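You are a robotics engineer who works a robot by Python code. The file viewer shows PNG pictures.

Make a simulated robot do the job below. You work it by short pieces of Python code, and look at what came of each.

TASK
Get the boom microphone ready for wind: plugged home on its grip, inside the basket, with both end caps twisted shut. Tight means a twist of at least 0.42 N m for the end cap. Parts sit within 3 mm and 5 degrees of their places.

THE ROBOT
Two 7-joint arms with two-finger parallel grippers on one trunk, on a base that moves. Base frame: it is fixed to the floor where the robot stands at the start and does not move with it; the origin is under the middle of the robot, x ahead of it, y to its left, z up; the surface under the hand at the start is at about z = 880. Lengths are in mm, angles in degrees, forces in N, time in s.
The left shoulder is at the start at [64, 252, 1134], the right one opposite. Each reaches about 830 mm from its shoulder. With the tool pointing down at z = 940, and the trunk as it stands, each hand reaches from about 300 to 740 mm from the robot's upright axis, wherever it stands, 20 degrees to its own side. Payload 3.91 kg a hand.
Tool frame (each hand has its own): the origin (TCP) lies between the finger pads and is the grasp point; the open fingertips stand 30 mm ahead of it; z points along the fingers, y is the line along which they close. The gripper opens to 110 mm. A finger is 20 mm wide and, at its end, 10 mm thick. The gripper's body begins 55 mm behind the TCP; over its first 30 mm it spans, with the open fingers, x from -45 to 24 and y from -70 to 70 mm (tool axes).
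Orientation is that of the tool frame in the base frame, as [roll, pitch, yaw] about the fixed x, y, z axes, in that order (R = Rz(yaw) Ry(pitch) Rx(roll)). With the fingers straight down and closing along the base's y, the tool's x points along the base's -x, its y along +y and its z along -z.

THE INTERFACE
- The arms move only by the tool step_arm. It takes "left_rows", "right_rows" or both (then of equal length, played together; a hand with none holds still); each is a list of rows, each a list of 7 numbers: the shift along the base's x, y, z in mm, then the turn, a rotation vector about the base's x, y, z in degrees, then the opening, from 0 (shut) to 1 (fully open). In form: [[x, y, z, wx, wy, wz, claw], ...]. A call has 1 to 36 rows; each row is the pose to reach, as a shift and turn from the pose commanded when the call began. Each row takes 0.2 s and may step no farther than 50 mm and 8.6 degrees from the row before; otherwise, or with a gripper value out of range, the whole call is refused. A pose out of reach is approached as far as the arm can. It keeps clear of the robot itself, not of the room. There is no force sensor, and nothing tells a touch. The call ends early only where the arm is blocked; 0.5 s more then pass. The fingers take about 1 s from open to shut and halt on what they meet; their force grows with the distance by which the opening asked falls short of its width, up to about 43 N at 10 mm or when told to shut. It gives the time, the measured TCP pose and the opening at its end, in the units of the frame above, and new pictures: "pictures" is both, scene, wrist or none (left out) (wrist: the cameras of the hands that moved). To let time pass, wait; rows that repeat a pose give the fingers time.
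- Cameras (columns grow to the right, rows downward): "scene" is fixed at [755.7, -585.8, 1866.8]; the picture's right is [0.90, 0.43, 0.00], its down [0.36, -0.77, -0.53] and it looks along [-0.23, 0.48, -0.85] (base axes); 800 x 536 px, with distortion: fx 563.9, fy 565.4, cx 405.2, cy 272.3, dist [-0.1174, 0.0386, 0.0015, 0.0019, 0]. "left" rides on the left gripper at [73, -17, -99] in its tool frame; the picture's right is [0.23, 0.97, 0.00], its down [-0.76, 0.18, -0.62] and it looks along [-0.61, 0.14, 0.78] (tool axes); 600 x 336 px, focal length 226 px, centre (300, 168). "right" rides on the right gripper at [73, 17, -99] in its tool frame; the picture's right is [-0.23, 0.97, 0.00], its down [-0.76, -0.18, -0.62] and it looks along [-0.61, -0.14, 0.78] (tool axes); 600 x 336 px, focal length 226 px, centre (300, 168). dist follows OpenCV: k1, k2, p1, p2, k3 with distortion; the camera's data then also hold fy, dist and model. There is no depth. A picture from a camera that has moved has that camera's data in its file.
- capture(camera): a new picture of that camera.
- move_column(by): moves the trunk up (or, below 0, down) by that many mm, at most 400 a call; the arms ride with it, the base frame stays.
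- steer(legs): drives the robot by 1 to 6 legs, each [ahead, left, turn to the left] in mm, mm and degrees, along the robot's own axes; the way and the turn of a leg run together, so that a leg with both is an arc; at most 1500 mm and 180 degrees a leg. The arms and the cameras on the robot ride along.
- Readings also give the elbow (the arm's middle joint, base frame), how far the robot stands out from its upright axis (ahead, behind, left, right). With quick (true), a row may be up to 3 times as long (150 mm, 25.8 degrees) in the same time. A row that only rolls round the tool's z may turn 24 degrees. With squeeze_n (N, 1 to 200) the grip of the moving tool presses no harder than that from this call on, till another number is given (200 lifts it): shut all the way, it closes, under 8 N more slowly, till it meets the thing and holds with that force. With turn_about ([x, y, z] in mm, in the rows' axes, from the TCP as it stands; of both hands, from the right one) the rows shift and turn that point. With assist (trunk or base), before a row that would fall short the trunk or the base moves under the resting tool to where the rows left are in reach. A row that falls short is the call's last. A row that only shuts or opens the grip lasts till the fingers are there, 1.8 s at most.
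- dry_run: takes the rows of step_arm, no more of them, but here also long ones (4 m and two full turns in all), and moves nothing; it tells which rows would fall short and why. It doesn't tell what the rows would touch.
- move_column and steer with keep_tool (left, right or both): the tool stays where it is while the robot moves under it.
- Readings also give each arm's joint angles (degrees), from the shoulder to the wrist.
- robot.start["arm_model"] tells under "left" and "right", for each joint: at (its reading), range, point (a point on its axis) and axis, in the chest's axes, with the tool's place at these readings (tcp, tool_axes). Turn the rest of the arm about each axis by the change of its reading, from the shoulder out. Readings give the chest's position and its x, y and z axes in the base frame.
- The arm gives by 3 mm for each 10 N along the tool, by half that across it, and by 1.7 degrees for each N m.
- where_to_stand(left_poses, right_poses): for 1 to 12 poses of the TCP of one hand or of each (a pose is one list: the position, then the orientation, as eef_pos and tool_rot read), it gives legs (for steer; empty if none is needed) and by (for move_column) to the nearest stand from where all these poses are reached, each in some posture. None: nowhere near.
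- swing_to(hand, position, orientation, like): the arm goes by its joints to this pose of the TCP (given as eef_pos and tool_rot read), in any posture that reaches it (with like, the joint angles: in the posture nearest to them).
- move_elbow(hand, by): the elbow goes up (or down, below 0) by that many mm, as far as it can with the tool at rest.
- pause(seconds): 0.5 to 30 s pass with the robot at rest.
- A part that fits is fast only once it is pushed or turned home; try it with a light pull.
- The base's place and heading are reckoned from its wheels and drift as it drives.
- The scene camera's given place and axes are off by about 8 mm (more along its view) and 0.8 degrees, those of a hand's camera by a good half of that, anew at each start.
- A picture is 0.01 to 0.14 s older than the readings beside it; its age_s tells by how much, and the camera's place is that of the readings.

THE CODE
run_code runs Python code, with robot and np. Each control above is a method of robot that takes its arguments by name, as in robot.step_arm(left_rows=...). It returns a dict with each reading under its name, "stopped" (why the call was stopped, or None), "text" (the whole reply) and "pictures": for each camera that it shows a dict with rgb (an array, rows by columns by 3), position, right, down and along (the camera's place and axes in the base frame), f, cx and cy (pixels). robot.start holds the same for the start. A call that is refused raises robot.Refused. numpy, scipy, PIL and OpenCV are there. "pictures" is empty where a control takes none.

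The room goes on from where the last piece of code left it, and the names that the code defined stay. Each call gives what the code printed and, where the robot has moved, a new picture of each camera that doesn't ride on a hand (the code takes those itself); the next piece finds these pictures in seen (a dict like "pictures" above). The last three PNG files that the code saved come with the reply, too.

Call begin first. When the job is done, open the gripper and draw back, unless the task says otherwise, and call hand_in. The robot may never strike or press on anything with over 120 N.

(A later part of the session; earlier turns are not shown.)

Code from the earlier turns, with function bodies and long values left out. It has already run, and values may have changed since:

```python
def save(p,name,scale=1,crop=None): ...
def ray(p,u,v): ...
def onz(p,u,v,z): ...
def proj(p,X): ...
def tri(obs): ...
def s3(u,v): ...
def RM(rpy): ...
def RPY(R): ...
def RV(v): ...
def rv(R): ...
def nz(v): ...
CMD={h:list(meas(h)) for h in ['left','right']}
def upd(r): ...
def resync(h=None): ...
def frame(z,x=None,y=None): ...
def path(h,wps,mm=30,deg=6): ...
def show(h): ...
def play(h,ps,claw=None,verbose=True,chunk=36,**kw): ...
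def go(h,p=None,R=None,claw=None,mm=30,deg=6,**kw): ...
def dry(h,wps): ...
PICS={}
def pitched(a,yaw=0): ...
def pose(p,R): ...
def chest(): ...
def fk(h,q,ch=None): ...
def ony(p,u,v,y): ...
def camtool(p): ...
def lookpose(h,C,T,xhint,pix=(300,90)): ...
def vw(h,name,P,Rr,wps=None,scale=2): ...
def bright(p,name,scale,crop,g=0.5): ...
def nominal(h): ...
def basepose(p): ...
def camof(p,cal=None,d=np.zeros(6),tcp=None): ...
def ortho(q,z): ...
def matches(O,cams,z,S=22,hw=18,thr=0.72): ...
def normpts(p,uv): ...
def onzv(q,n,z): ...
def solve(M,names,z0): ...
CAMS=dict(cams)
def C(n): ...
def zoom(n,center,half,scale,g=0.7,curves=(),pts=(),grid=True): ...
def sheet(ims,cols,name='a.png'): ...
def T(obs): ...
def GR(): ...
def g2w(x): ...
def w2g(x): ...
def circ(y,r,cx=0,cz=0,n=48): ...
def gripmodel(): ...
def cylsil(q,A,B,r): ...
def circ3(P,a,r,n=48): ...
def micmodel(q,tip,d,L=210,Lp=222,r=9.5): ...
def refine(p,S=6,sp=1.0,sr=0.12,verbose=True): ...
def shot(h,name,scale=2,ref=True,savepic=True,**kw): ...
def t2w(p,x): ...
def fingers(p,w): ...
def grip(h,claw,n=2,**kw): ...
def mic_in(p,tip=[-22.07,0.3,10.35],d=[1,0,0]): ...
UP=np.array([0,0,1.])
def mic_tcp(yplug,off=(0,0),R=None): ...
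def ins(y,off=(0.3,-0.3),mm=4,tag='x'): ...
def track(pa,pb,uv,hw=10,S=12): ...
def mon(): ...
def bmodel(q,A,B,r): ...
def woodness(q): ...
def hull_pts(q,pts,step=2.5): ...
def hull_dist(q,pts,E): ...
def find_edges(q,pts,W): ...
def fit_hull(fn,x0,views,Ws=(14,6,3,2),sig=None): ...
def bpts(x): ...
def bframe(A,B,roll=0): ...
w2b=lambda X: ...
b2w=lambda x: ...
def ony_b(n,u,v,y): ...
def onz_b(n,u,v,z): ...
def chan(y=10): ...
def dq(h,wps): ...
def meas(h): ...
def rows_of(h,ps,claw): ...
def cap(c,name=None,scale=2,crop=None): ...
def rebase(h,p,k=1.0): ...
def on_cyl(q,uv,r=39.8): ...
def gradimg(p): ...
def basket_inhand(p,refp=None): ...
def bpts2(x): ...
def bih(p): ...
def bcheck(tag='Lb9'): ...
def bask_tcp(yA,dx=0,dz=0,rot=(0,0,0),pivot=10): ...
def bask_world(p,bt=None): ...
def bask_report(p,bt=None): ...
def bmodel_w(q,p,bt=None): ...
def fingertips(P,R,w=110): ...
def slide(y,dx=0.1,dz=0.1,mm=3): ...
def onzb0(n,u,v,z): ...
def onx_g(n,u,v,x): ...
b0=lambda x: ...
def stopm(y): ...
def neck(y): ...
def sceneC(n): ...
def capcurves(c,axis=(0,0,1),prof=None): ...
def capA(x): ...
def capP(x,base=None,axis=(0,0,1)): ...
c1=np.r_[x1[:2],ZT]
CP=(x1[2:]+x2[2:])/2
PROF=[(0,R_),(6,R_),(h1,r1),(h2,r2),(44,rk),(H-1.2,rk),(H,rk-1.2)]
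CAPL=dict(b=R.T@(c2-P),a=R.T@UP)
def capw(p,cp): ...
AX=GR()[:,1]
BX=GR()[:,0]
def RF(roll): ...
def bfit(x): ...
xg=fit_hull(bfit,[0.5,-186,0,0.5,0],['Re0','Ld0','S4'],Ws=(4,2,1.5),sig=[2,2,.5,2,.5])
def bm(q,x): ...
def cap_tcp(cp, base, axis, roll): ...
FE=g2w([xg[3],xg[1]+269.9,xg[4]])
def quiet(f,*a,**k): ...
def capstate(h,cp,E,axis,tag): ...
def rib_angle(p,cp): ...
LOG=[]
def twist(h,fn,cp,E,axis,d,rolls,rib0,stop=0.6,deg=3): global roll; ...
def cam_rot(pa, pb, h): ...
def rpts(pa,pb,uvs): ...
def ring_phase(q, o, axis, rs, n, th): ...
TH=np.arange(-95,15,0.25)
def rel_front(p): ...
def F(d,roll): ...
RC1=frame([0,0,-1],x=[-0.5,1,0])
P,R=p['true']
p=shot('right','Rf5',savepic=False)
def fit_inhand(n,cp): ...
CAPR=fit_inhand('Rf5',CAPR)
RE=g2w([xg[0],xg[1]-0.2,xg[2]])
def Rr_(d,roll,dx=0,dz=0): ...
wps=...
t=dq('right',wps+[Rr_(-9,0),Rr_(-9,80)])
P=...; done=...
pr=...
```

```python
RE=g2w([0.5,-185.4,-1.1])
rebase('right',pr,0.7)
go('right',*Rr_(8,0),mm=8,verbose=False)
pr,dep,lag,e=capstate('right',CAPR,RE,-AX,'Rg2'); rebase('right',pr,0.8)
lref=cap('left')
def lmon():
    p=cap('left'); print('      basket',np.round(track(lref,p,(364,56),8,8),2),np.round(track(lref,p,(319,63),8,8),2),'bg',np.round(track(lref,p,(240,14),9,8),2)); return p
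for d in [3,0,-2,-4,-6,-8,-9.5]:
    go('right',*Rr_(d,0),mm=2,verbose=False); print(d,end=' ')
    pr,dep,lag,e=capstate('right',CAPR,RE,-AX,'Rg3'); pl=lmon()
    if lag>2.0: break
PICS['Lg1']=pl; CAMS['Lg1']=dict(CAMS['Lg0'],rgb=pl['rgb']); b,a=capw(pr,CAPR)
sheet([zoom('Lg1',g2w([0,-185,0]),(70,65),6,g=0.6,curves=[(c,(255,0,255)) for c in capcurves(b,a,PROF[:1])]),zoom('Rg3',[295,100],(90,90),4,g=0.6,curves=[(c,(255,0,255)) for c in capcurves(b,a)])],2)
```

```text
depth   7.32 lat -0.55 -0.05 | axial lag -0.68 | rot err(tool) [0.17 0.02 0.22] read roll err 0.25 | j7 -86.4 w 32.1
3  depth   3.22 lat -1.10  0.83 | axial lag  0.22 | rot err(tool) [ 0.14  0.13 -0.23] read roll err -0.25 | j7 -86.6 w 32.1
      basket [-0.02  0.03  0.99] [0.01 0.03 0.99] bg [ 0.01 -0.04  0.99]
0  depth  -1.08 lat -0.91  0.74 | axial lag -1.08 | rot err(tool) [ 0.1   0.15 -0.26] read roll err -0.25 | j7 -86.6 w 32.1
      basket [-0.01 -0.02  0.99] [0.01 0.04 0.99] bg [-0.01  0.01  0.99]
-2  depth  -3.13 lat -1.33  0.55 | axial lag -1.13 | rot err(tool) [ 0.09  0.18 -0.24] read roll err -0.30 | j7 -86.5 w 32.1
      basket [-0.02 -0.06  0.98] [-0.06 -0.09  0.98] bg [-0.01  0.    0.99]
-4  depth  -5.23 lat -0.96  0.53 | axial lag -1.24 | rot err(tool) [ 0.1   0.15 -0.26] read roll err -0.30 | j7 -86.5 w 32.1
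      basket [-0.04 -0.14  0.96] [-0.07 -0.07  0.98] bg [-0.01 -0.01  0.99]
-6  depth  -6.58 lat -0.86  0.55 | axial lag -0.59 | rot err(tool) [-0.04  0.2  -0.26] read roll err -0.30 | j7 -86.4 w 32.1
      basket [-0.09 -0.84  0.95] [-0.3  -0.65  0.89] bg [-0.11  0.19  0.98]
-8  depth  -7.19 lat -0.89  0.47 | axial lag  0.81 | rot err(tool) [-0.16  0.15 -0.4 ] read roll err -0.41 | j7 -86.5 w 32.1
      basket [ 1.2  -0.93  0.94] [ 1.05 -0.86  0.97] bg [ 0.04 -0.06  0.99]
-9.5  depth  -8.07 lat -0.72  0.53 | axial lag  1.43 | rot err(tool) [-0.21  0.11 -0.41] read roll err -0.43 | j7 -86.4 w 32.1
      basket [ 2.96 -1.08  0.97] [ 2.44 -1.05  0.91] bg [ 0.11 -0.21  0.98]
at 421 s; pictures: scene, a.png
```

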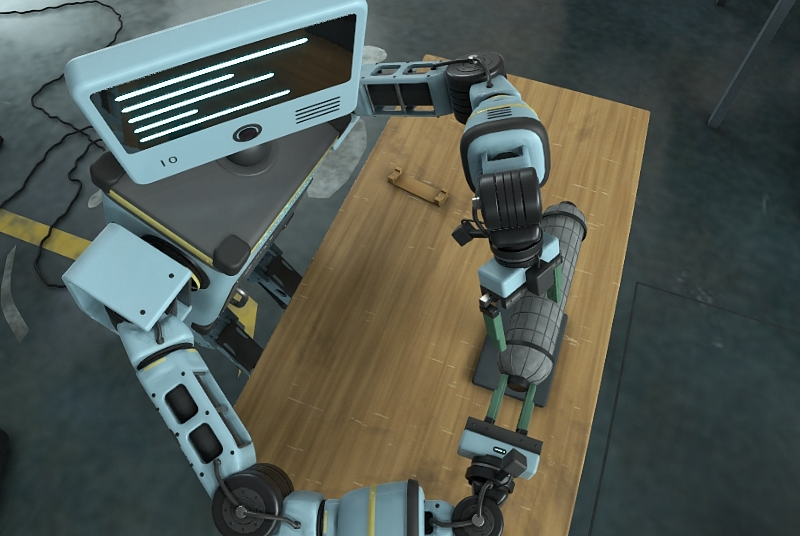

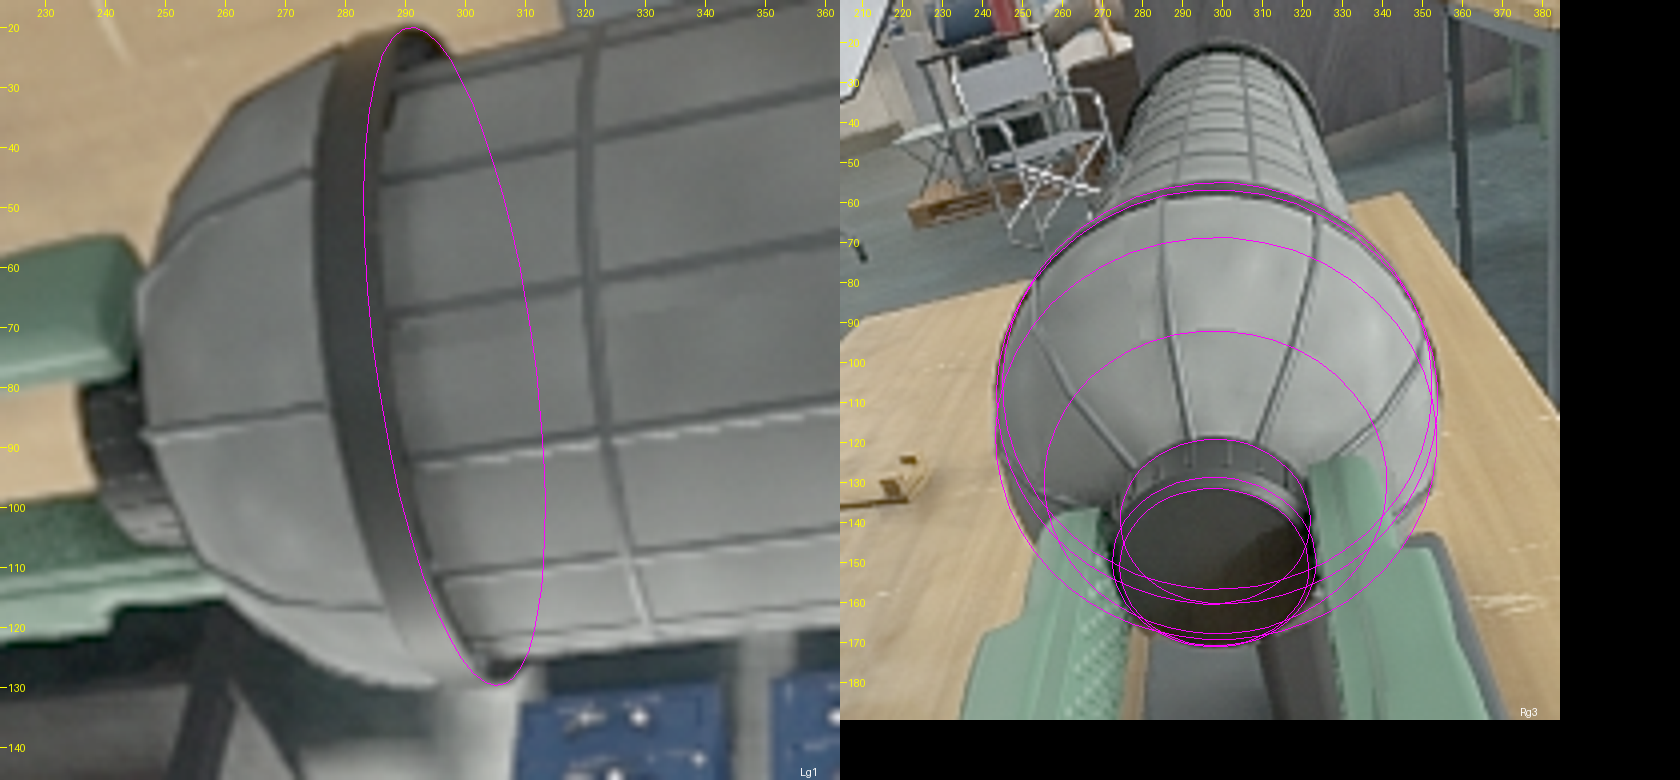

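```python
THR=np.arange(-90,15,0.25)
def rel_rear(p,shift=1.7):
    q=dict(CAMS['Lg0'],rgb=p['rgb']); E=RE+AX*shift
    c=ring_phase(q,E+6.5*AX,-AX,[(11,42.3),(14,41.9),(17,41.5),(20,41.1)],10,THR); b=ring_phase(q,E,-AX,[(-16,39.8),(-20,39.8),(-24,39.8),(-36,39.8)],360/23.5,THR)
    return np.round([c,b,c-b],2)
RIBR=rib_angle(pr,CAPR); print(RIBR,rel_rear(pl))
for r in [5,12,20,30,40,47,52,56,60,63,66,69]:
    pr=twist('right',Rr_,CAPR,RE,-AX,-9.3,[r],RIBR,stop=3,deg=2); pl=lmon(); print('      cap,basket,rel',rel_rear(pl))
    if abs(LOG[-1][-1])>4 or LOG[-1][-2]<-2.2: break
```

```text
-0.3706496764124045 [-1.28 -1.9   0.62]
5  depth  -8.08 lat -1.05  0.56 | axial lag  1.22 | rot err(tool) [-0.29  0.14 -0.61] read roll err -0.53 | j7 -82.7 w 32.1
      slip -0.04
      basket [ 3.06 -0.57  0.94] [ 2.75 -0.55  0.88] bg [ 0.05 -0.08  0.99]
      cap,basket,rel [ 3.94 -1.31  5.26]
12  depth  -8.17 lat -0.93  0.52 | axial lag  1.12 | rot err(tool) [-0.28  0.12 -0.59] read roll err -0.61 | j7 -76.1 w 32.1
      slip 0.1
      basket [ 3.26 -0.89  0.93] [ 2.94 -0.78  0.96] bg [ 0.09 -0.19  0.98]
      cap,basket,rel [10.78 -1.47 12.25]
20  depth  -8.63 lat -0.84  0.30 | axial lag  0.67 | rot err(tool) [-0.25  0.03 -0.61] read roll err -0.60 | j7 -68.7 w 32.1
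      slip 0.07
      basket [ 2.93 -0.27  0.95] [ 2.54 -0.16  0.9 ] bg [-0.01 -0.01  0.99]
      cap,basket,rel [-17.38  -1.11 -16.27]
30  depth  -9.55 lat -0.57  0.37 | axial lag -0.25 | rot err(tool) [-0.25 -0.06 -0.31] read roll err -0.30 | j7 -59.2 w 32.1
      slip 0.24
      basket [4.11 0.25 0.93] [3.79 0.37 0.9 ] bg [ 0.   -0.01  0.99]
      cap,basket,rel [-6.71 -0.24 -6.46]
40  depth  -9.63 lat -0.43  0.41 | axial lag -0.33 | rot err(tool) [-0.28  0.01 -0.35] read roll err -0.40 | j7 -50.0 w 32.1
      slip 0.45
      basket [3.99 1.36 0.95] [3.5  1.45 0.86] bg [-0.05  0.04  0.99]
      cap,basket,rel [3.93 0.56 3.37]
47  depth  -9.47 lat  0.13  0.45 | axial lag -0.17 | rot err(tool) [-0.2   0.02 -0.67] read roll err -0.70 | j7 -44.6 w 32.1
      slip 0.64
      basket [3.72 3.05 0.91] [3.2  2.93 0.95] bg [-0.11  0.15  0.98]
      cap,basket,rel [11.34  2.09  9.25]
52  depth  -9.04 lat  0.25  0.91 | axial lag  0.26 | rot err(tool) [-0.21 -0.01 -0.99] read roll err -0.90 | j7 -40.3 w 32.1
      slip 0.75
      basket [3.74 3.09 0.91] [3.23 3.   0.94] bg [-0.11  0.16  0.98]
      cap,basket,rel [16.02  2.06 13.96]
56  depth  -9.30 lat  0.24  0.81 | axial lag -0.00 | rot err(tool) [-0.21  0.07 -0.73] read roll err -0.70 | j7 -36.4 w 32.1
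      slip 0.83
      basket [3.68 3.31 0.87] [3.22 3.2  0.94] bg [-0.14  0.23  0.98]
      cap,basket,rel [-15.64   2.16 -17.8 ]
60  depth  -9.45 lat  0.40  0.70 | axial lag -0.16 | rot err(tool) [-0.18  0.16 -1.2 ] read roll err -1.20 | j7 -33.2 w 32.1
      slip 0.84
      basket [3.65 3.33 0.88] [3.2  3.11 0.94] bg [-0.11  0.18  0.98]
      cap,basket,rel [-12.42   2.19 -14.61]
63  depth  -9.18 lat -0.03  0.91 | axial lag  0.12 | rot err(tool) [-0.2   0.04 -0.88] read roll err -0.90 | j7 -30.0 w 32.1
      slip 0.66
      basket [3.36 3.72 0.85] [3.22 3.32 0.92] bg [-0.11  0.19  0.98]
      cap,basket,rel [ -9.03   2.27 -11.3 ]
66  depth  -9.17 lat  0.03  0.50 | axial lag  0.13 | rot err(tool) [-0.33  0.13 -1.43] read roll err -1.40 | j7 -27.7 w 32.2
      slip -0.73
      basket [3.57 3.53 0.85] [3.3  3.36 0.89] bg [-0.06  0.06  0.99]
      cap,basket,rel [ -7.86   2.28 -10.14]
69  depth  -9.21 lat -1.02  0.02 | axial lag  0.09 | rot err(tool) [-0.42 -0.21 -1.14] read roll err -1.20 | j7 -24.7 w 32.0
      slip -4.16
      basket [3.54 3.71 0.88] [3.22 3.51 0.87] bg [-0.07  0.11  0.99]
      cap,basket,rel [ -7.66   2.51 -10.17]
at 437 s; pictures: scene
```

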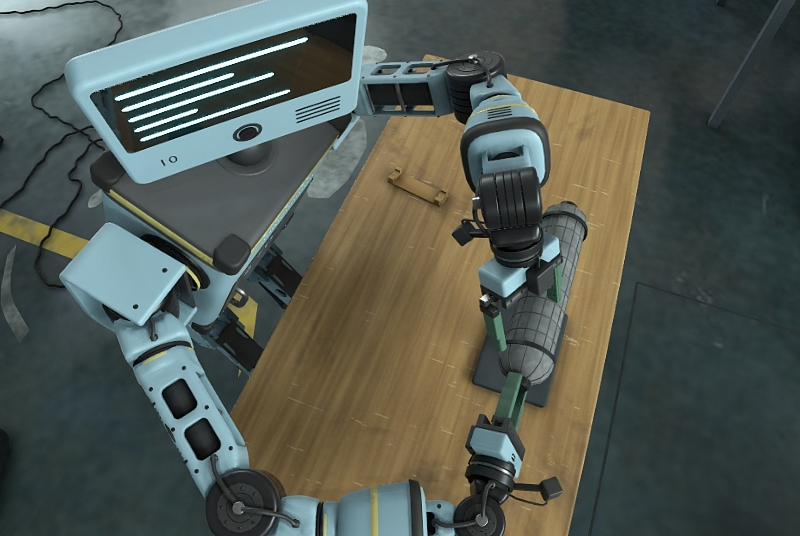

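```python
pr=twist('right',Rr_,CAPR,RE,-AX,-9.3,[72],RIBR,stop=3,deg=1); pl=lmon(); print('      cap,basket,rel',rel_rear(pl)); r1=pr
grip('right',0.42,3,verbose=False)
print('open',end=' '); r2,dep,lag,e=capstate('right',CAPR,RE,-AX,'Rg5'); pl=lmon(); print('      cap,basket,rel',rel_rear(pl))
print('spring-back',cam_rot(r1,r2,'right'))
PICS['Lg2']=pl; CAMS['Lg2']=dict(CAMS['Lg0'],rgb=pl['rgb']); b,a=capw(r2,CAPR)
sheet([zoom('Lg2',g2w([0,-185,0]),(70,65),6,g=0.6),zoom('Rg5',[295,100],(90,90),4,g=0.6,curves=[(c,(255,0,255)) for c in capcurves(b,a)])],2)
```

```text
72  depth  -8.92 lat -1.20  0.35 | axial lag  0.38 | rot err(tool) [-0.39  0.02 -0.23] read roll err -0.30 | j7 -21.1 w 32.0
      slip -7.96
      basket [3.76 3.94 0.93] [3.54 3.74 0.87] bg [ 0.01 -0.01  0.99]
      cap,basket,rel [ -7.4    2.77 -10.17]
open  depth  -8.90 lat -1.36 -0.74 | axial lag  0.40 | rot err(tool) [-0.34  0.06 -0.27] read roll err -0.30 | j7 -21.2 w 45.9
      basket [ 3.63 -0.59  0.86] [ 3.   -0.35  0.95] bg [0.   0.01 0.99]
      cap,basket,rel [-11.72  -1.12 -10.6 ]
spring-back [-0.11 -0.08 -0.07]
at 440 s; pictures: scene, a.png
```

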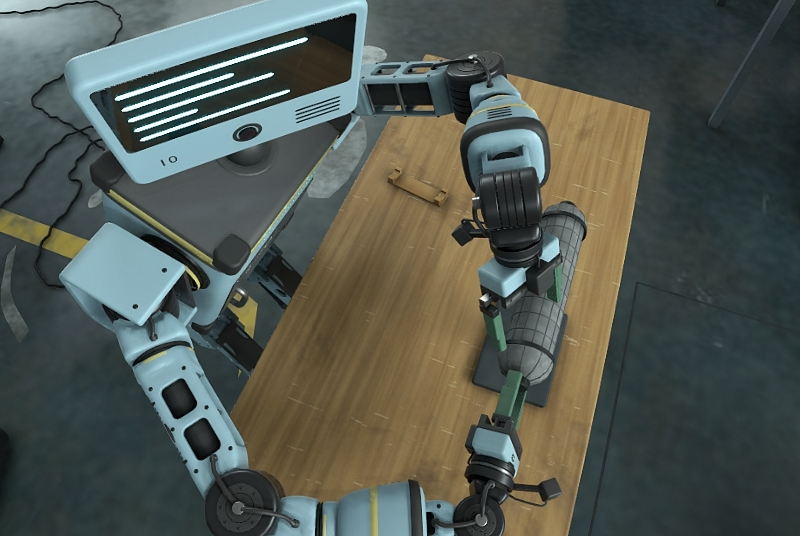

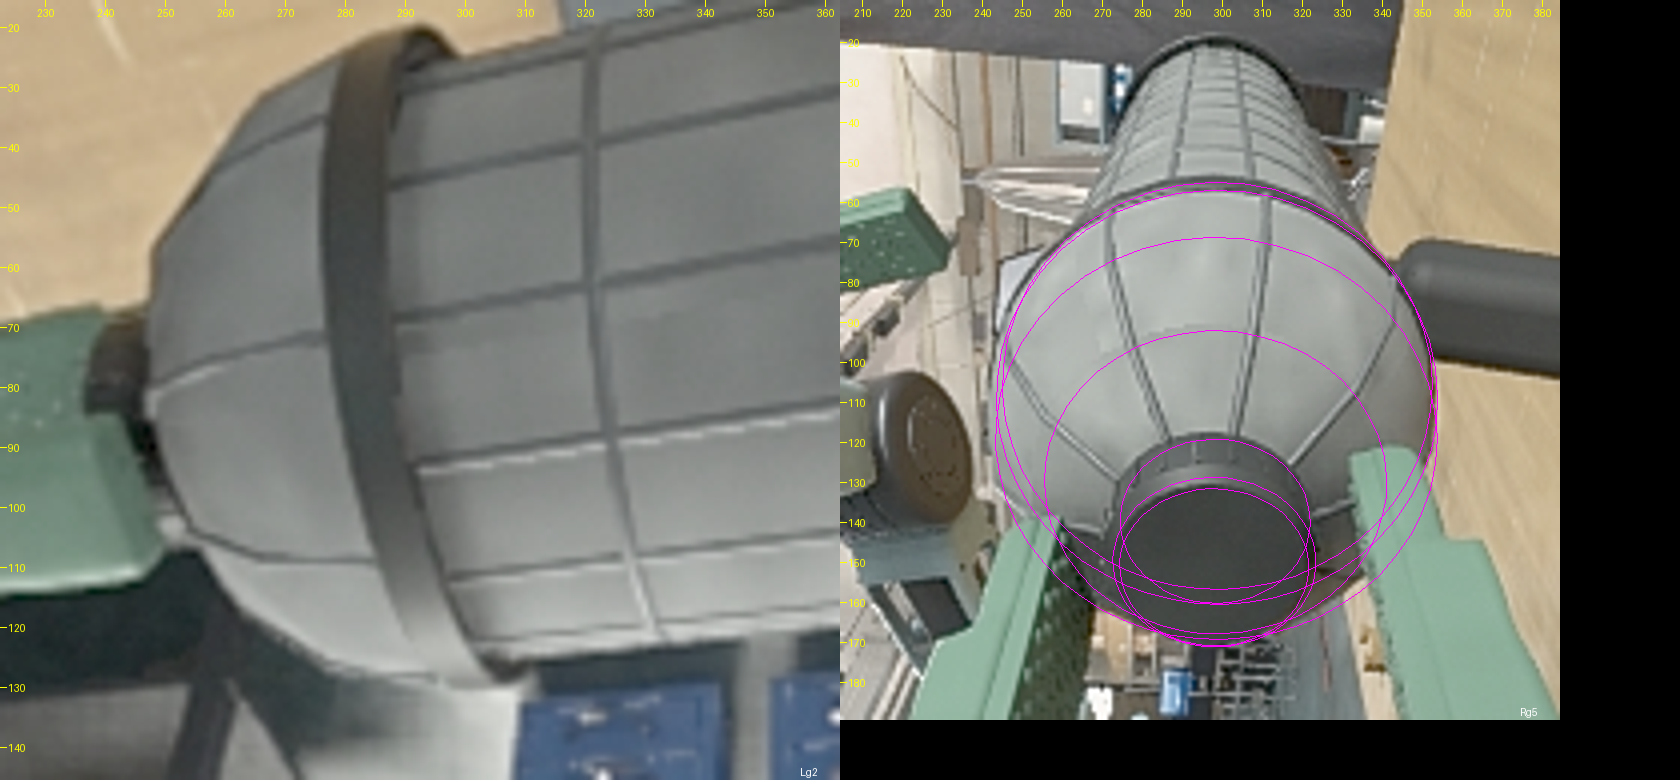

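```python
go('right',*Rr_(-9.0,66,dx=0.6,dz=0.3),deg=3,verbose=False)
grip('right',0.0,3,verbose=False)
pr,dep,lag,e=capstate('right',CAPR,RE,-AX,'Rg6'); RIBR=rib_angle(pr,CAPR); lmon()
def Rq(d,r): return Rr_(d,r,dx=0.6,dz=0.3)
for d in [-7,-5.5,-4,-3]:
    go('right',*Rq(d,66),mm=1,verbose=False); print(d,end=' ')
    pr,dep,lag,e=capstate('right',CAPR,RE,-AX,'Rg7'); pl=lmon()
    if lag<-4.2: break
print(rel_rear(pl,0))
```

```text
depth  -8.94 lat -0.60  0.54 | axial lag  0.06 | rot err(tool) [-0.19  0.03 -0.15] read roll err -0.20 | j7 -26.4 w 32.2
      basket [ 3.31 -0.41  0.87] [ 2.99 -0.36  0.95] bg [-0.01  0.02  0.99]
-7  depth  -7.00 lat -0.13  0.17 | axial lag  0.00 | rot err(tool) [-0.1  -0.04 -0.16] read roll err -0.20 | j7 -26.5 w 32.2
      basket [-0.1   0.9   0.96] [0.   1.04 0.99] bg [-0.03  0.03  0.99]
-5.5  depth  -7.08 lat -0.12  0.24 | axial lag -1.58 | rot err(tool) [-0.25  0.03 -0.08] read roll err -0.20 | j7 -26.4 w 32.2
      basket [-0.96  0.54  0.9 ] [-0.94  0.64  0.93] bg [-0.15  0.27  0.97]
-4  depth  -6.81 lat -0.15  0.39 | axial lag -2.81 | rot err(tool) [-0.24 -0.01 -0.11] read roll err -0.20 | j7 -26.5 w 32.2
      basket [-1.63  0.57  0.85] [-1.27  0.68  0.92] bg [0.05 0.65 0.95]
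-3  depth  -6.84 lat -0.27  0.32 | axial lag -3.85 | rot err(tool) [-0.23  0.01 -0.12] read roll err -0.20 | j7 -26.5 w 32.2
      basket [-1.3   0.36  0.87] [-1.16  0.68  0.93] bg [0.09 0.56 0.95]
[-11.31  -0.9  -10.41]
at 447 s; pictures: scene
```

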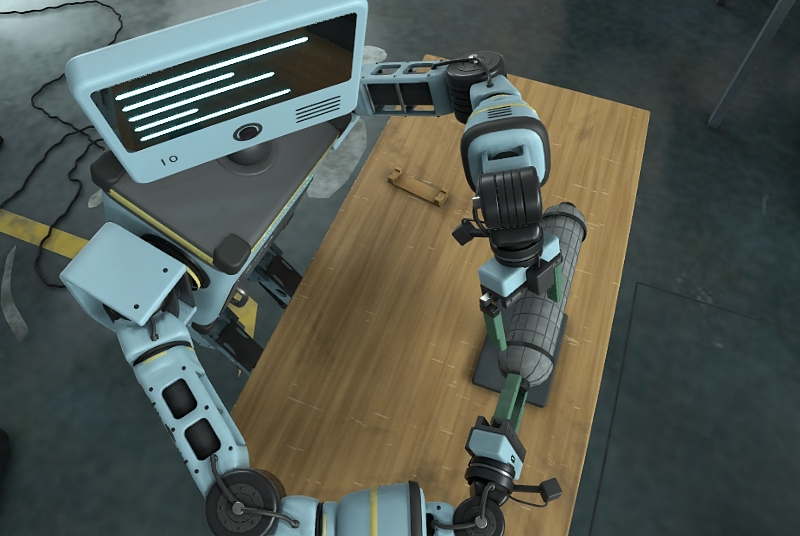

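```python
go('right',*Rq(-6.3,66),mm=2,verbose=False)
r0,dep,lag,e0=capstate('right',CAPR,RE,-AX,'Rg8'); RIBR=rib_angle(r0,CAPR); lmon()
peak=None
for r in np.arange(67.5,82,1.0):
    pr=twist('right',Rq,CAPR,RE,-AX,-6.3,[float(r)],RIBR,stop=3,deg=1); hl=r-66-cam_rot(r0,pr,'right')[2]
    print('      hand lag',round(hl,2),'cap,basket,rel',rel_rear(cap('left'),0))
    if hl>1.0: peak=pr; break
if peak is not None:
    grip('right',0.42,3,verbose=False)
    print('open',end=' '); r2,dep,lag,e=capstate('right',CAPR,RE,-AX,'Rg9'); pl=lmon(); print('      cap,basket,rel',rel_rear(pl,0))
    print('spring-back',cam_rot(peak,r2,'right'))
```

```text
depth  -6.53 lat -1.01  0.41 | axial lag -0.23 | rot err(tool) [-0.18  0.11 -0.18] read roll err -0.20 | j7 -26.4 w 32.2
      basket [-0.32 -0.19  0.91] [-0.32 -0.13  0.92] bg [-0.06  0.1   0.99]
67.5  depth  -6.86 lat -0.59  0.36 | axial lag -0.56 | rot err(tool) [-0.23  0.21 -0.63] read roll err -0.70 | j7 -26.3 w 32.2
      slip -0.02
      hand lag 0.55 cap,basket,rel [-10.35   0.1  -10.45]
68.5  depth  -6.98 lat -0.04  0.62 | axial lag -0.68 | rot err(tool) [-0.15  0.12 -0.72] read roll err -0.70 | j7 -25.4 w 32.2
      slip 0.04
      hand lag 0.61 cap,basket,rel [ -8.1    2.06 -10.16]
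69.5  depth  -7.15 lat -0.15  0.35 | axial lag -0.85 | rot err(tool) [-0.15 -0.03 -1.15] read roll err -1.20 | j7 -24.8 w 32.2
      slip -0.15
      hand lag 1.14 cap,basket,rel [ -7.76   2.44 -10.19]
open  depth  -7.02 lat -1.47  0.37 | axial lag -0.73 | rot err(tool) [-0.09  0.04 -0.1 ] read roll err -0.10 | j7 -23.9 w 46.2
      basket [-0.05  0.02  0.98] [-0.1   0.08  0.97] bg [ 0.   -0.01  0.99]
      cap,basket,rel [-11.76  -1.24 -10.52]
spring-back [-0.09 -0.21  1.04]
at 452 s; pictures: scene
```

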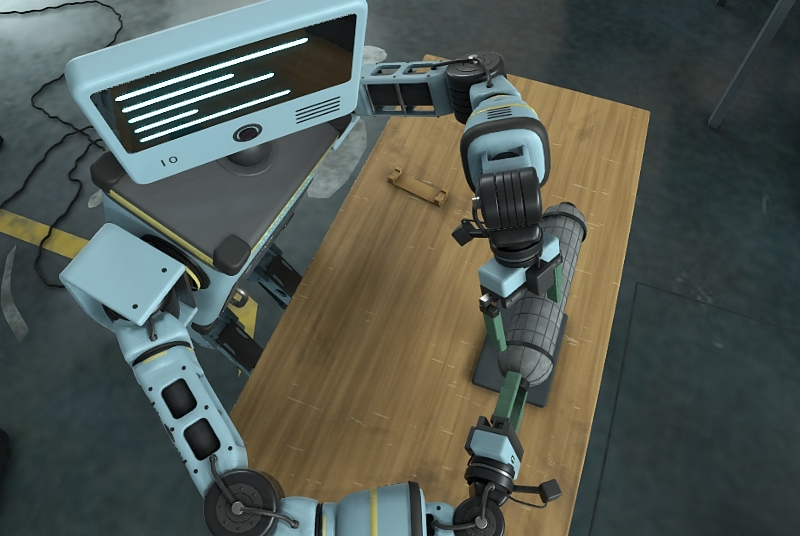

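```python
go('right',*Rq(15,69.5),mm=8,verbose=False)
go('right',*Rq(15,0),claw=1.0,verbose=False)
p,dep,lag,e=capstate('right',CAPR,RE,-AX,'Rh0'); rebase('right',p,0.7)
RIM=dict(b=np.array([0,0.4,30.]),a=np.array([0,0,-1.]))
REc=g2w([0.2,-185.4,-0.8])
def Rm(d,r): return cap_tcp(RIM,REc-AX*d,-AX,r)
t=dq('right',[Rm(-7,0),Rm(-7,10)]); print(t)
go('right',*Rm(10,0),mm=8,verbose=False)
p,dep,lag,e=capstate('right',RIM,REc,-AX,'Rh1'); rebase('right',p,0.5)
go('right',*Rm(-7,0),mm=5,verbose=False)
p,dep,lag,e=capstate('right',RIM,REc,-AX,'Rh2'); pl=lmon()
PICS['Lg3']=pl; CAMS['Lg3']=dict(CAMS['Lg0'],rgb=pl['rgb'])
sheet([zoom('Lg3',g2w([0,-195,0]),(90,80),4,g=0.6),zoom('Rh2',[300,110],(130,105),3,g=0.6,curves=[(c,(255,0,255)) for c in capcurves(*capw(p,RIM))]+fingers(p,110))],2)
```

```text
depth  14.47 lat -0.49  0.97 | axial lag -0.54 | rot err(tool) [-0.38  0.06 -0.13] read roll err -0.16 | j7 -86.8 w 110.2
every row is in reach
 depth   8.93 lat -0.92 -0.56 | axial lag -1.07 | rot err(tool) [ 0.08 -0.13 -0.22] read roll err -0.28 | j7 -86.3 w 110.2
 depth  -7.43 lat -1.66  0.22 | axial lag -0.43 | rot err(tool) [ 0.1  -0.07 -0.22] read roll err -0.19 | j7 -85.7 w 110.2
      basket [-0.03  0.09  0.98] [-0.09  0.07  0.98] bg [99.  99.   0.2]
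at 460 s; pictures: scene, a.png
```

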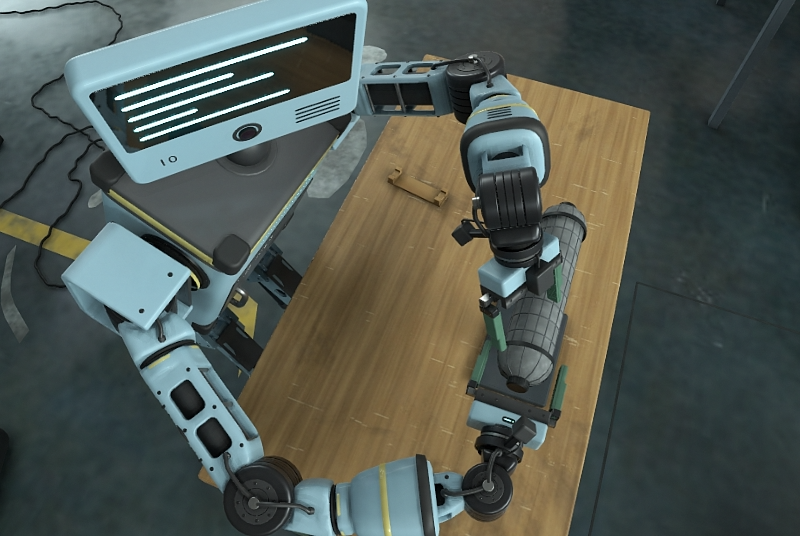

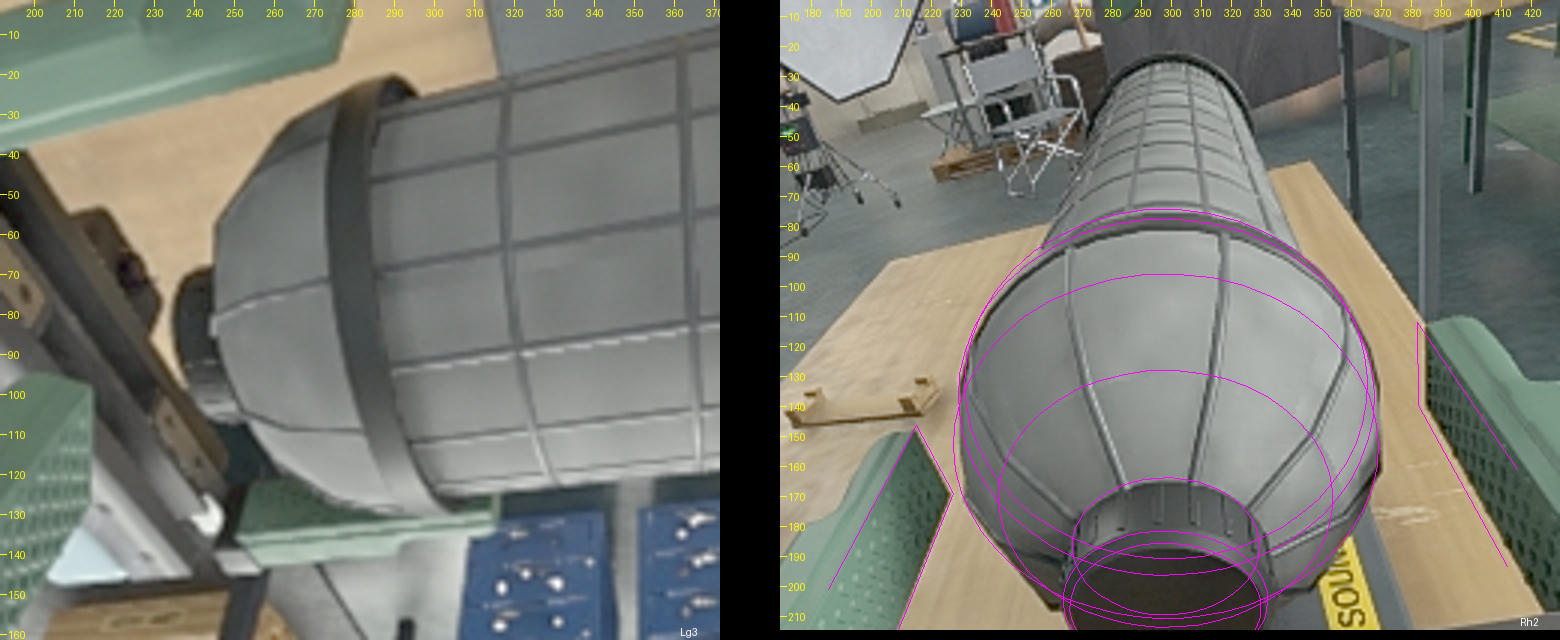

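```python
REc=g2w([0.8,-185.4,-1.1])
go('right',*Rm(-7.5,0),verbose=False)
grip('right',0.0,3,verbose=False)
go('right',*Rm(-6.8,0),verbose=False)
r0,dep,lag,e0=capstate('right',RIM,REc,-AX,'Rh3'); RIBR=rib_angle(r0,RIM); print(rel_rear(lmon(),0))
peak=None
for r in np.arange(1.5,12,0.75):
    pr=twist('right',Rm,RIM,REc,-AX,-6.8,[float(r)],RIBR,stop=3,deg=1); hl=r-cam_rot(r0,pr,'right')[2]
    print('      hand lag',round(hl,2),'cap,basket,rel',rel_rear(cap('left'),0))
    if hl>1.6: peak=pr; break
if peak is not None:
    grip('right',1.0,3,verbose=False)
    print('open',end=' '); r2,dep,lag,e=capstate('right',RIM,REc,-AX,'Rh4'); pl=lmon(); print('      cap,basket,rel',rel_rear(pl,0))
    print('spring-back',cam_rot(peak,r2,'right'))
```

```text
depth  -7.40 lat  0.28  1.43 | axial lag -0.60 | rot err(tool) [ 0.15 -0.14 -0.22] read roll err -0.28 | j7 -85.8 w 87.4
      basket [-0.13  0.79  0.96] [-0.03  0.88  0.98] bg [ 6.7  -6.99  0.11]
[-9.78 -0.42 -9.36]
1.5  depth  -6.95 lat -0.15  0.67 | axial lag -0.15 | rot err(tool) [-0.07  0.11 -0.16] read roll err -0.11 | j7 -84.5 w 87.4
      slip -0.09
      hand lag 0.02 cap,basket,rel [-7.03  1.98 -9.02]
2.25  depth  -8.02 lat -0.38  0.99 | axial lag -1.22 | rot err(tool) [-0.07  0.09 -0.46] read roll err -0.46 | j7 -84.0 w 87.4
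      slip -0.09
      hand lag 0.28 cap,basket,rel [-7.06  2.29 -9.35]
3.0  depth  -7.49 lat  0.04  1.29 | axial lag -0.69 | rot err(tool) [-0.07  0.04 -1.  ] read roll err -1.00 | j7 -83.8 w 87.4
      slip -0.11
      hand lag 0.81 cap,basket,rel [-6.18  2.78 -8.96]
3.75  depth  -7.02 lat  0.14  1.06 | axial lag -0.22 | rot err(tool) [-0.08  0.13 -1.48] read roll err -1.46 | j7 -83.6 w 87.4
      slip -0.12
      hand lag 1.32 cap,basket,rel [-5.69  2.97 -8.66]
4.5  depth  -7.34 lat  0.10  1.44 | axial lag -0.54 | rot err(tool) [-0.12  0.04 -2.1 ] read roll err -2.10 | j7 -83.4 w 87.4
      slip -0.15
      hand lag 1.9 cap,basket,rel [-5.9   2.86 -8.76]
open  depth  -5.96 lat -0.57  0.69 | axial lag  0.85 | rot err(tool) [ 0.34 -0.2  -0.08] read roll err -0.10 | j7 -81.6 w 109.4
      basket [-0.05 -0.03  0.98] [-0.05  0.04  0.99] bg [99.   99.    0.19]
      cap,basket,rel [-11.28  -1.3   -9.98]
spring-back [ 0.43 -0.29  2.03]
at 469 s; pictures: scene
```

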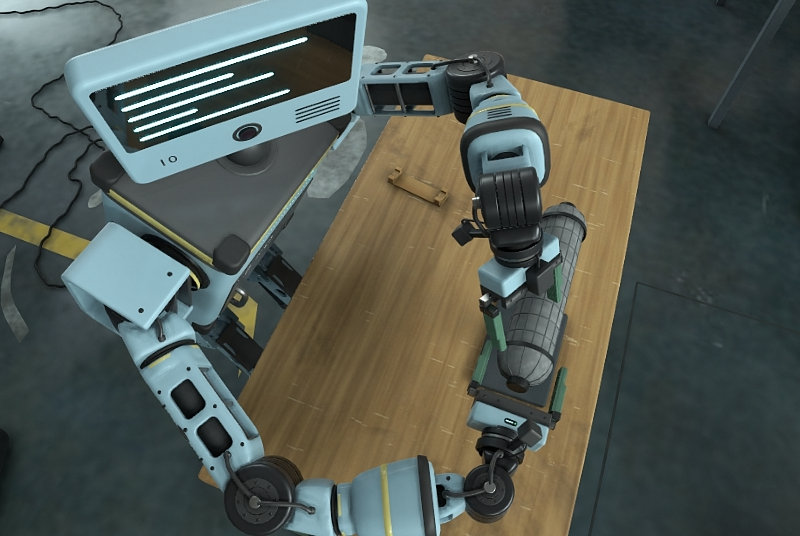

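```python
go('right',*Rm(75,0),mm=10,verbose=False)
pl=lmon()
wl=[(CMD['left'][0]+[-40,40,40],None),([660,100,1180],frame([0.1,-0.1,-1],x=[-0.3,-1,0])),([720,250,1110],frame(-AX+[0,0,-0.6],x=[0,-1,1]))]
RIML=dict(b=np.array([0,0.4,30.]),a=np.array([0,0,-1.]))
FEc=g2w([0.3,84.15,-0.5])
def Fm(d,r): return cap_tcp(RIML,FEc+AX*d,AX,r)
wl+=[Fm(100,0),Fm(70,0)]
t=dq('left',wl+[Fm(-8,0),Fm(-8,8)]); print(t)
if 'every' in t: play('left',path('left',wl))
Pv,Rv=PICS['Re0']['cmd']
wr=[([740,-350,1130],frame([0,0.6,-1],x=[0,1,0])),([660,-280,1180],frame([0.1,0.1,-1],x=[-1,0.5,0])),([660,-120,1180],pitched(25,10)),(Pv+[0,0,5],Rv)]
t=dq('right',wr); print(t)
if 'every' in t:
    play('right',path('right',wr))
    pr=shot('right','Ri0',savepic=False)
    zoom('Ri0',g2w([0,70,0]),(100,65),5,g=0.6,curves=bm(C('Ri0'),xg)[:2]+[(c,(255,0,255)) for c in capcurves(FE-7.5*AX,AX)]).save('a.png')
```

```text
basket [-0.04  0.03  0.99] [0.01 0.07 0.99] bg [ 0.04 -0.1   0.99]
every row is in reach
left pos [ 749.8  161.6 1055.6] rpy [161.1 -89.8 -66.1] w 109.7 err [-1.25 -2.15  0.1 ] [0.18 0.08 0.17] J [ 99.9  60.  -76.7  68.9  -6.3  76.4 -94.6] elb [ 428.9  366.2 1084.6]
every row is in reach
right pos [ 728.6   -3.9 1169.8] rpy [ 174.1   26.8 -149.8] w 109.4 err [-0.26 -3.19  1.09] [-0.11 -0.13  0.1 ] J [ 138.    -8.6  -81.9   58.6  -86.7   80.1 -141.9] elb [ 537.1 -332.1 1253.1]
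 refine n 25 d [-0.71  0.16  0.24  0.03  0.02  0.07] sd [0.63 0.48 0.72]
  Ri0 true-cmd [-0.16 -3.6   1.11] [-0.14 -0.1   0.09] read-cmd [-0.26 -3.49  1.39]
at 487 s; pictures: scene, a.png
```

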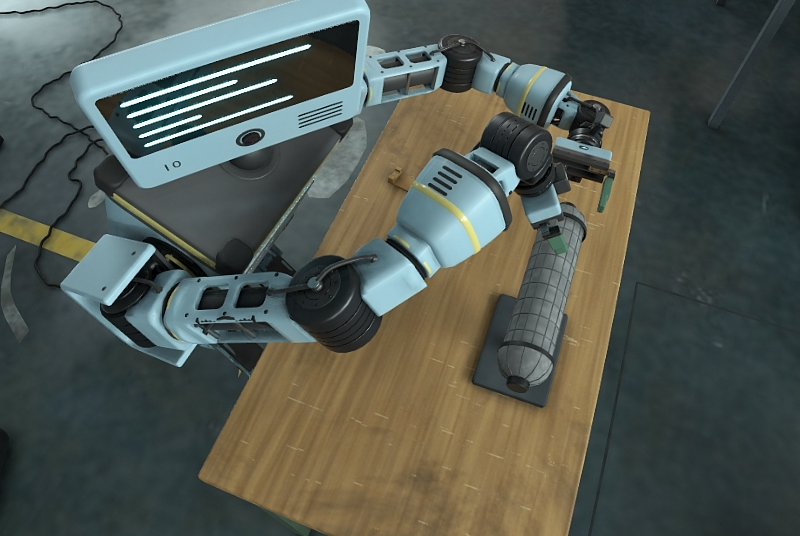

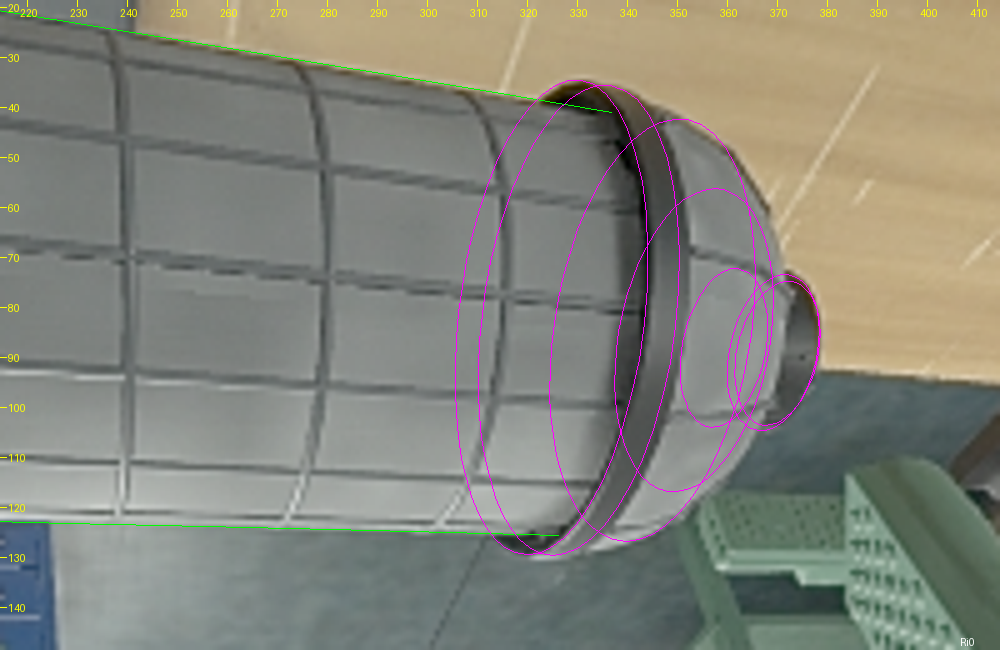

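```python
def rel_front(p):
    q=dict(CAMS['Ri0'],rgb=p['rgb'])
    c=ring_phase(q,FE-7*AX,AX,[(11,42.3),(14,41.9),(17,41.5),(20,41.1)],10,TH); b=ring_phase(q,FE,AX,[(-16,39.8),(-20,39.8),(-24,39.8),(-36,39.8)],360/23.5,TH)
    return np.round([c,b,c-b],2)
print(rel_front(pr)); rref=pr
p,dep,lag,e=capstate('left',RIML,FEc,AX,'Li0'); rebase('left',p,0.8)
go('left',*Fm(10,0),mm=10,verbose=False)
p,dep,lag,e=capstate('left',RIML,FEc,AX,'Li1'); rebase('left',p,0.6)
go('left',*Fm(-7.5,0),mm=5,verbose=False)
p,dep,lag,e=capstate('left',RIML,FEc,AX,'Li2')
zoom('Li2',[300,110],(130,105),4,g=0.6,curves=[(c,(255,0,255)) for c in capcurves(*capw(p,RIML))]+fingers(p,110)).save('a.png')
```

```text
[11.73 -0.63 12.36]
 depth  68.17 lat -0.67 -0.64 | axial lag -1.83 | rot err(tool) [ 0.12 -0.1  -0.  ] read roll err -0.07 | j7 -94.5 w 109.7
 depth  10.77 lat  2.41  1.30 | axial lag  0.77 | rot err(tool) [ 0.07 -0.1  -0.03] read roll err -0.07 | j7 -94.0 w 109.7
 depth  -6.82 lat  0.13  0.19 | axial lag  0.69 | rot err(tool) [ 0.15 -0.09 -0.05] read roll err -0.07 | j7 -93.8 w 109.7
at 492 s; pictures: scene, a.png
```

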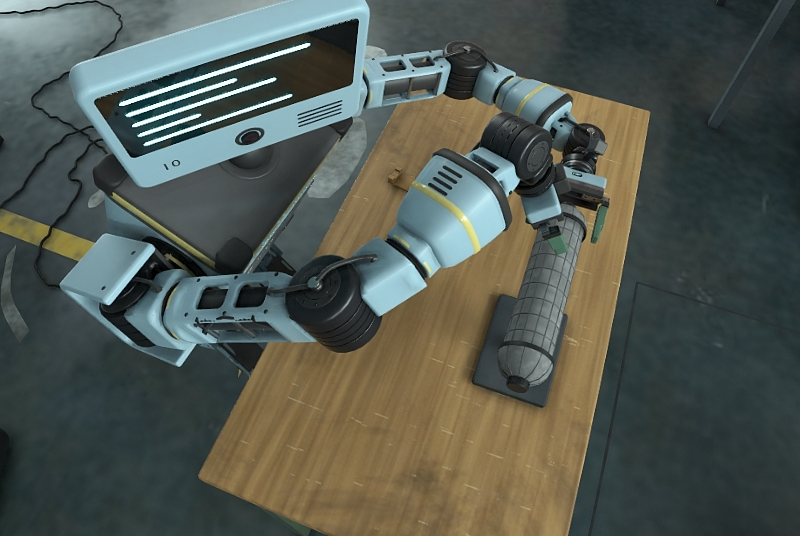

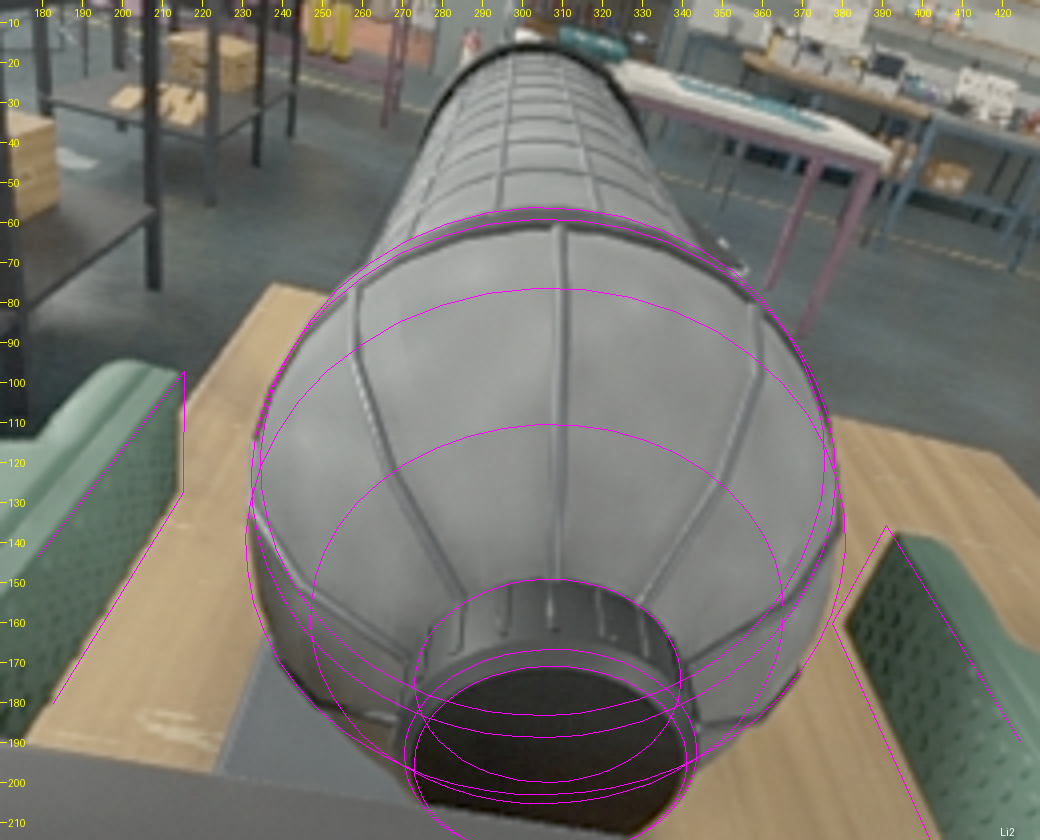

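```python
go('left',*Fm(-8.2,0),verbose=False)
grip('left',0.0,3,verbose=False)
go('left',*Fm(-9.5,0),verbose=False)
l0,dep,lag,e0=capstate('left',RIML,FEc,AX,'Li3'); RIBL=rib_angle(l0,RIML); print(rel_front(cap('right')))
peak=None
for r in np.arange(1.5,12,0.6):
    pl=twist('left',Fm,RIML,FEc,AX,-9.5,[round(float(r),2)],RIBL,stop=3,deg=1); hl=r-cam_rot(l0,pl,'left')[2]
    print('      hand lag',round(hl,2),'cap,basket,rel',rel_front(cap('right')))
    if hl>1.5: peak=pl; break
if peak is not None:
    grip('left',1.0,3,verbose=False)
    print('open',end=' '); l2,dep,lag,e=capstate('left',RIML,FEc,AX,'Li4'); p=cap('right'); print('      cap,basket,rel',rel_front(p))
    print('spring-back',cam_rot(peak,l2,'left')); rpts(rref,p,[(315,78),(280,74),(240,70)])
```

```text
depth  -7.24 lat -0.81 -0.28 | axial lag  2.26 | rot err(tool) [ 0.14 -0.12 -0.01] read roll err -0.03 | j7 -93.8 w 87.5
[10.56 -1.19 11.75]
1.5  depth  -7.21 lat -0.80  0.66 | axial lag  2.29 | rot err(tool) [ 0.02  0.1  -0.06] read roll err -0.20 | j7 -95.1 w 87.5
      slip 0.06
      hand lag 0.12 cap,basket,rel [ 9.37 -2.58 11.96]
2.1  depth  -6.73 lat -1.98 -0.01 | axial lag  2.78 | rot err(tool) [ 0.16  0.11 -0.27] read roll err -0.30 | j7 -95.5 w 87.5
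      slip 0.02
      hand lag 0.33 cap,basket,rel [ 8.38 -3.33 11.72]
2.7  depth  -7.75 lat -1.81  0.16 | axial lag  1.75 | rot err(tool) [ 0.03  0.2  -0.54] read roll err -0.61 | j7 -95.9 w 87.5
      slip 0.02
      hand lag 0.59 cap,basket,rel [ 8.26 -3.51 11.77]
3.3  depth  -7.50 lat -1.87 -0.54 | axial lag  2.00 | rot err(tool) [ 0.06  0.3  -0.99] read roll err -1.01 | j7 -96.1 w 87.5
      slip 0.01
      hand lag 0.97 cap,basket,rel [ 8.18 -3.65 11.83]
3.9  depth  -6.79 lat -1.86  0.14 | axial lag  2.71 | rot err(tool) [ 0.1   0.3  -1.34] read roll err -1.41 | j7 -96.2 w 87.5
      slip 0.01
      hand lag 1.4 cap,basket,rel [ 7.36 -4.03 11.4 ]
4.5  depth  -7.09 lat -1.98 -0.27 | axial lag  2.41 | rot err(tool) [ 0.11  0.23 -1.79] read roll err -1.70 | j7 -96.3 w 87.5
      slip -0.09
      hand lag 1.83 cap,basket,rel [ 7.38 -4.19 11.57]
open  depth  -9.35 lat -2.55 -0.11 | axial lag  0.15 | rot err(tool) [ 0.1   0.14 -0.16] read roll err -0.10 | j7 -97.7 w 109.9
      cap,basket,rel [11.32 -0.82 12.15]
spring-back [-0.03 -0.04  1.57]
  right cam: [[0.06, -0.07, 0.93], [-0.02, -0.08, 0.87], [-0.01, 0.11, 0.84]]
at 502 s; pictures: scene
```

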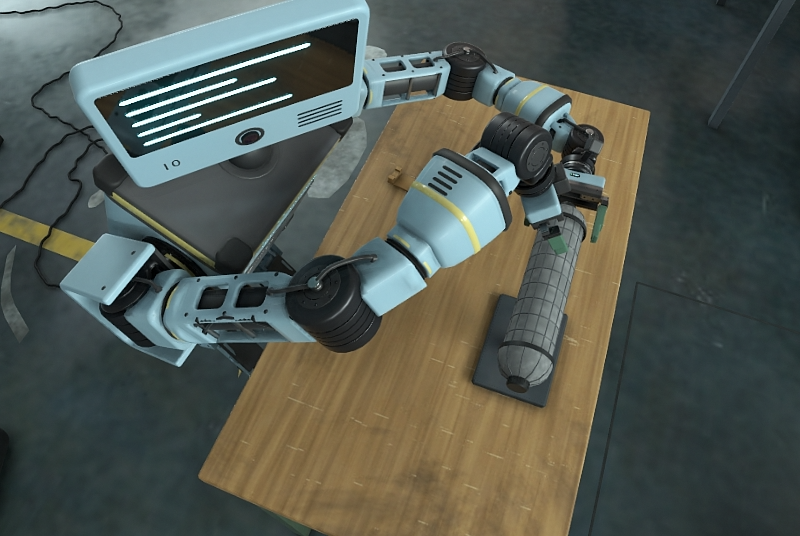

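```python
go('left',*Fm(90,4.5),mm=10,verbose=False)
wl=[([660,260,1150],frame([0,-0.4,-1],x=[0,-1,0])),([580,260,1150],frame([0,0,-1],x=[0,-1,0]))]
t=dq('left',wl); print(t)
if 'every' in t: play('left',path('left',wl))
P,Rr=lookpose('right',[500,-150,1130],g2w([0,-50,-40]),[0,0,-1],pix=(300,85)); print(P)
vw('right','Rz',P,Rr,wps=[([660,-80,1180],pitched(35,10))])
upd(robot.pause(seconds=3))
pr=shot('right','Rz',savepic=False)
im=zoom('Rz',g2w([0,-50,-40]),(200,100),3,g=0.6,grid=False,curves=bm(C('Rz'),[0.5,-185.7,-0.7,0.3,-0.4])[:2]+[(c,(255,0,255)) for c in capcurves(FE-7.5*AX,AX,PROF[:1]+PROF[-2:-1])+capcurves(g2w([0.5,-178.2,-0.8]),-AX,PROF[:1]+PROF[-2:-1])]); im.rotate(180).save('a.png')
PICS['S5']=cap('scene'); sceneC('S5')
print('cradle',track(PICS['S1'],PICS['S5'],(440,201),5,6),'stand',track(PICS['S1'],PICS['S5'],(474,381),7,6),track(PICS['S3'],PICS['S5'],(474,381),7,6))
save(PICS['S5'],'b.png',3,(340,150,640,430))
```

```text
every row is in reach
left pos [ 577.7  258.8 1149. ] rpy [-179.9    0.1  -89.9] w 109.9 err [-2.3 -1.2 -1. ] [ 0.1 -0.1  0.1] J [148.5  73.8 -90.5 107.5 -71.6 115.3 -51.6] elb [ 348.7  405.6 1199.7]
[ 621.05 -124.36 1122.1 ]
right pos [ 620.4 -127.2 1123.2] rpy [ 175.7   50.4 -163.5] w 109.4 err [-0.65 -2.84  1.1 ] [ 0.12 -0.32 -0.04] J [ 144.6   18.2  -92.7  123.9 -116.2   76.9  -85.3] elb [ 526.3 -489.4 1280.7]
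 cam in cmd [ 73.47  16.71 -99.86]  tcp err now [-0.55 -2.44  1.  ]
 refine n 106 d [-0.34 -0.42  0.73 -0.   -0.02  0.05] sd [0.32 0.36 0.32]
  Rz true-cmd [-0.89 -2.23  1.54] [-0.02 -0.18 -0.19] read-cmd [-0.55 -2.44  1.1 ]
cradle [ 2.83 -4.54  0.41] stand [-0.04  1.08  0.99] [-0.1   0.1   0.99]
at 514 s; pictures: scene, Rz.png, a.png, b.png
```

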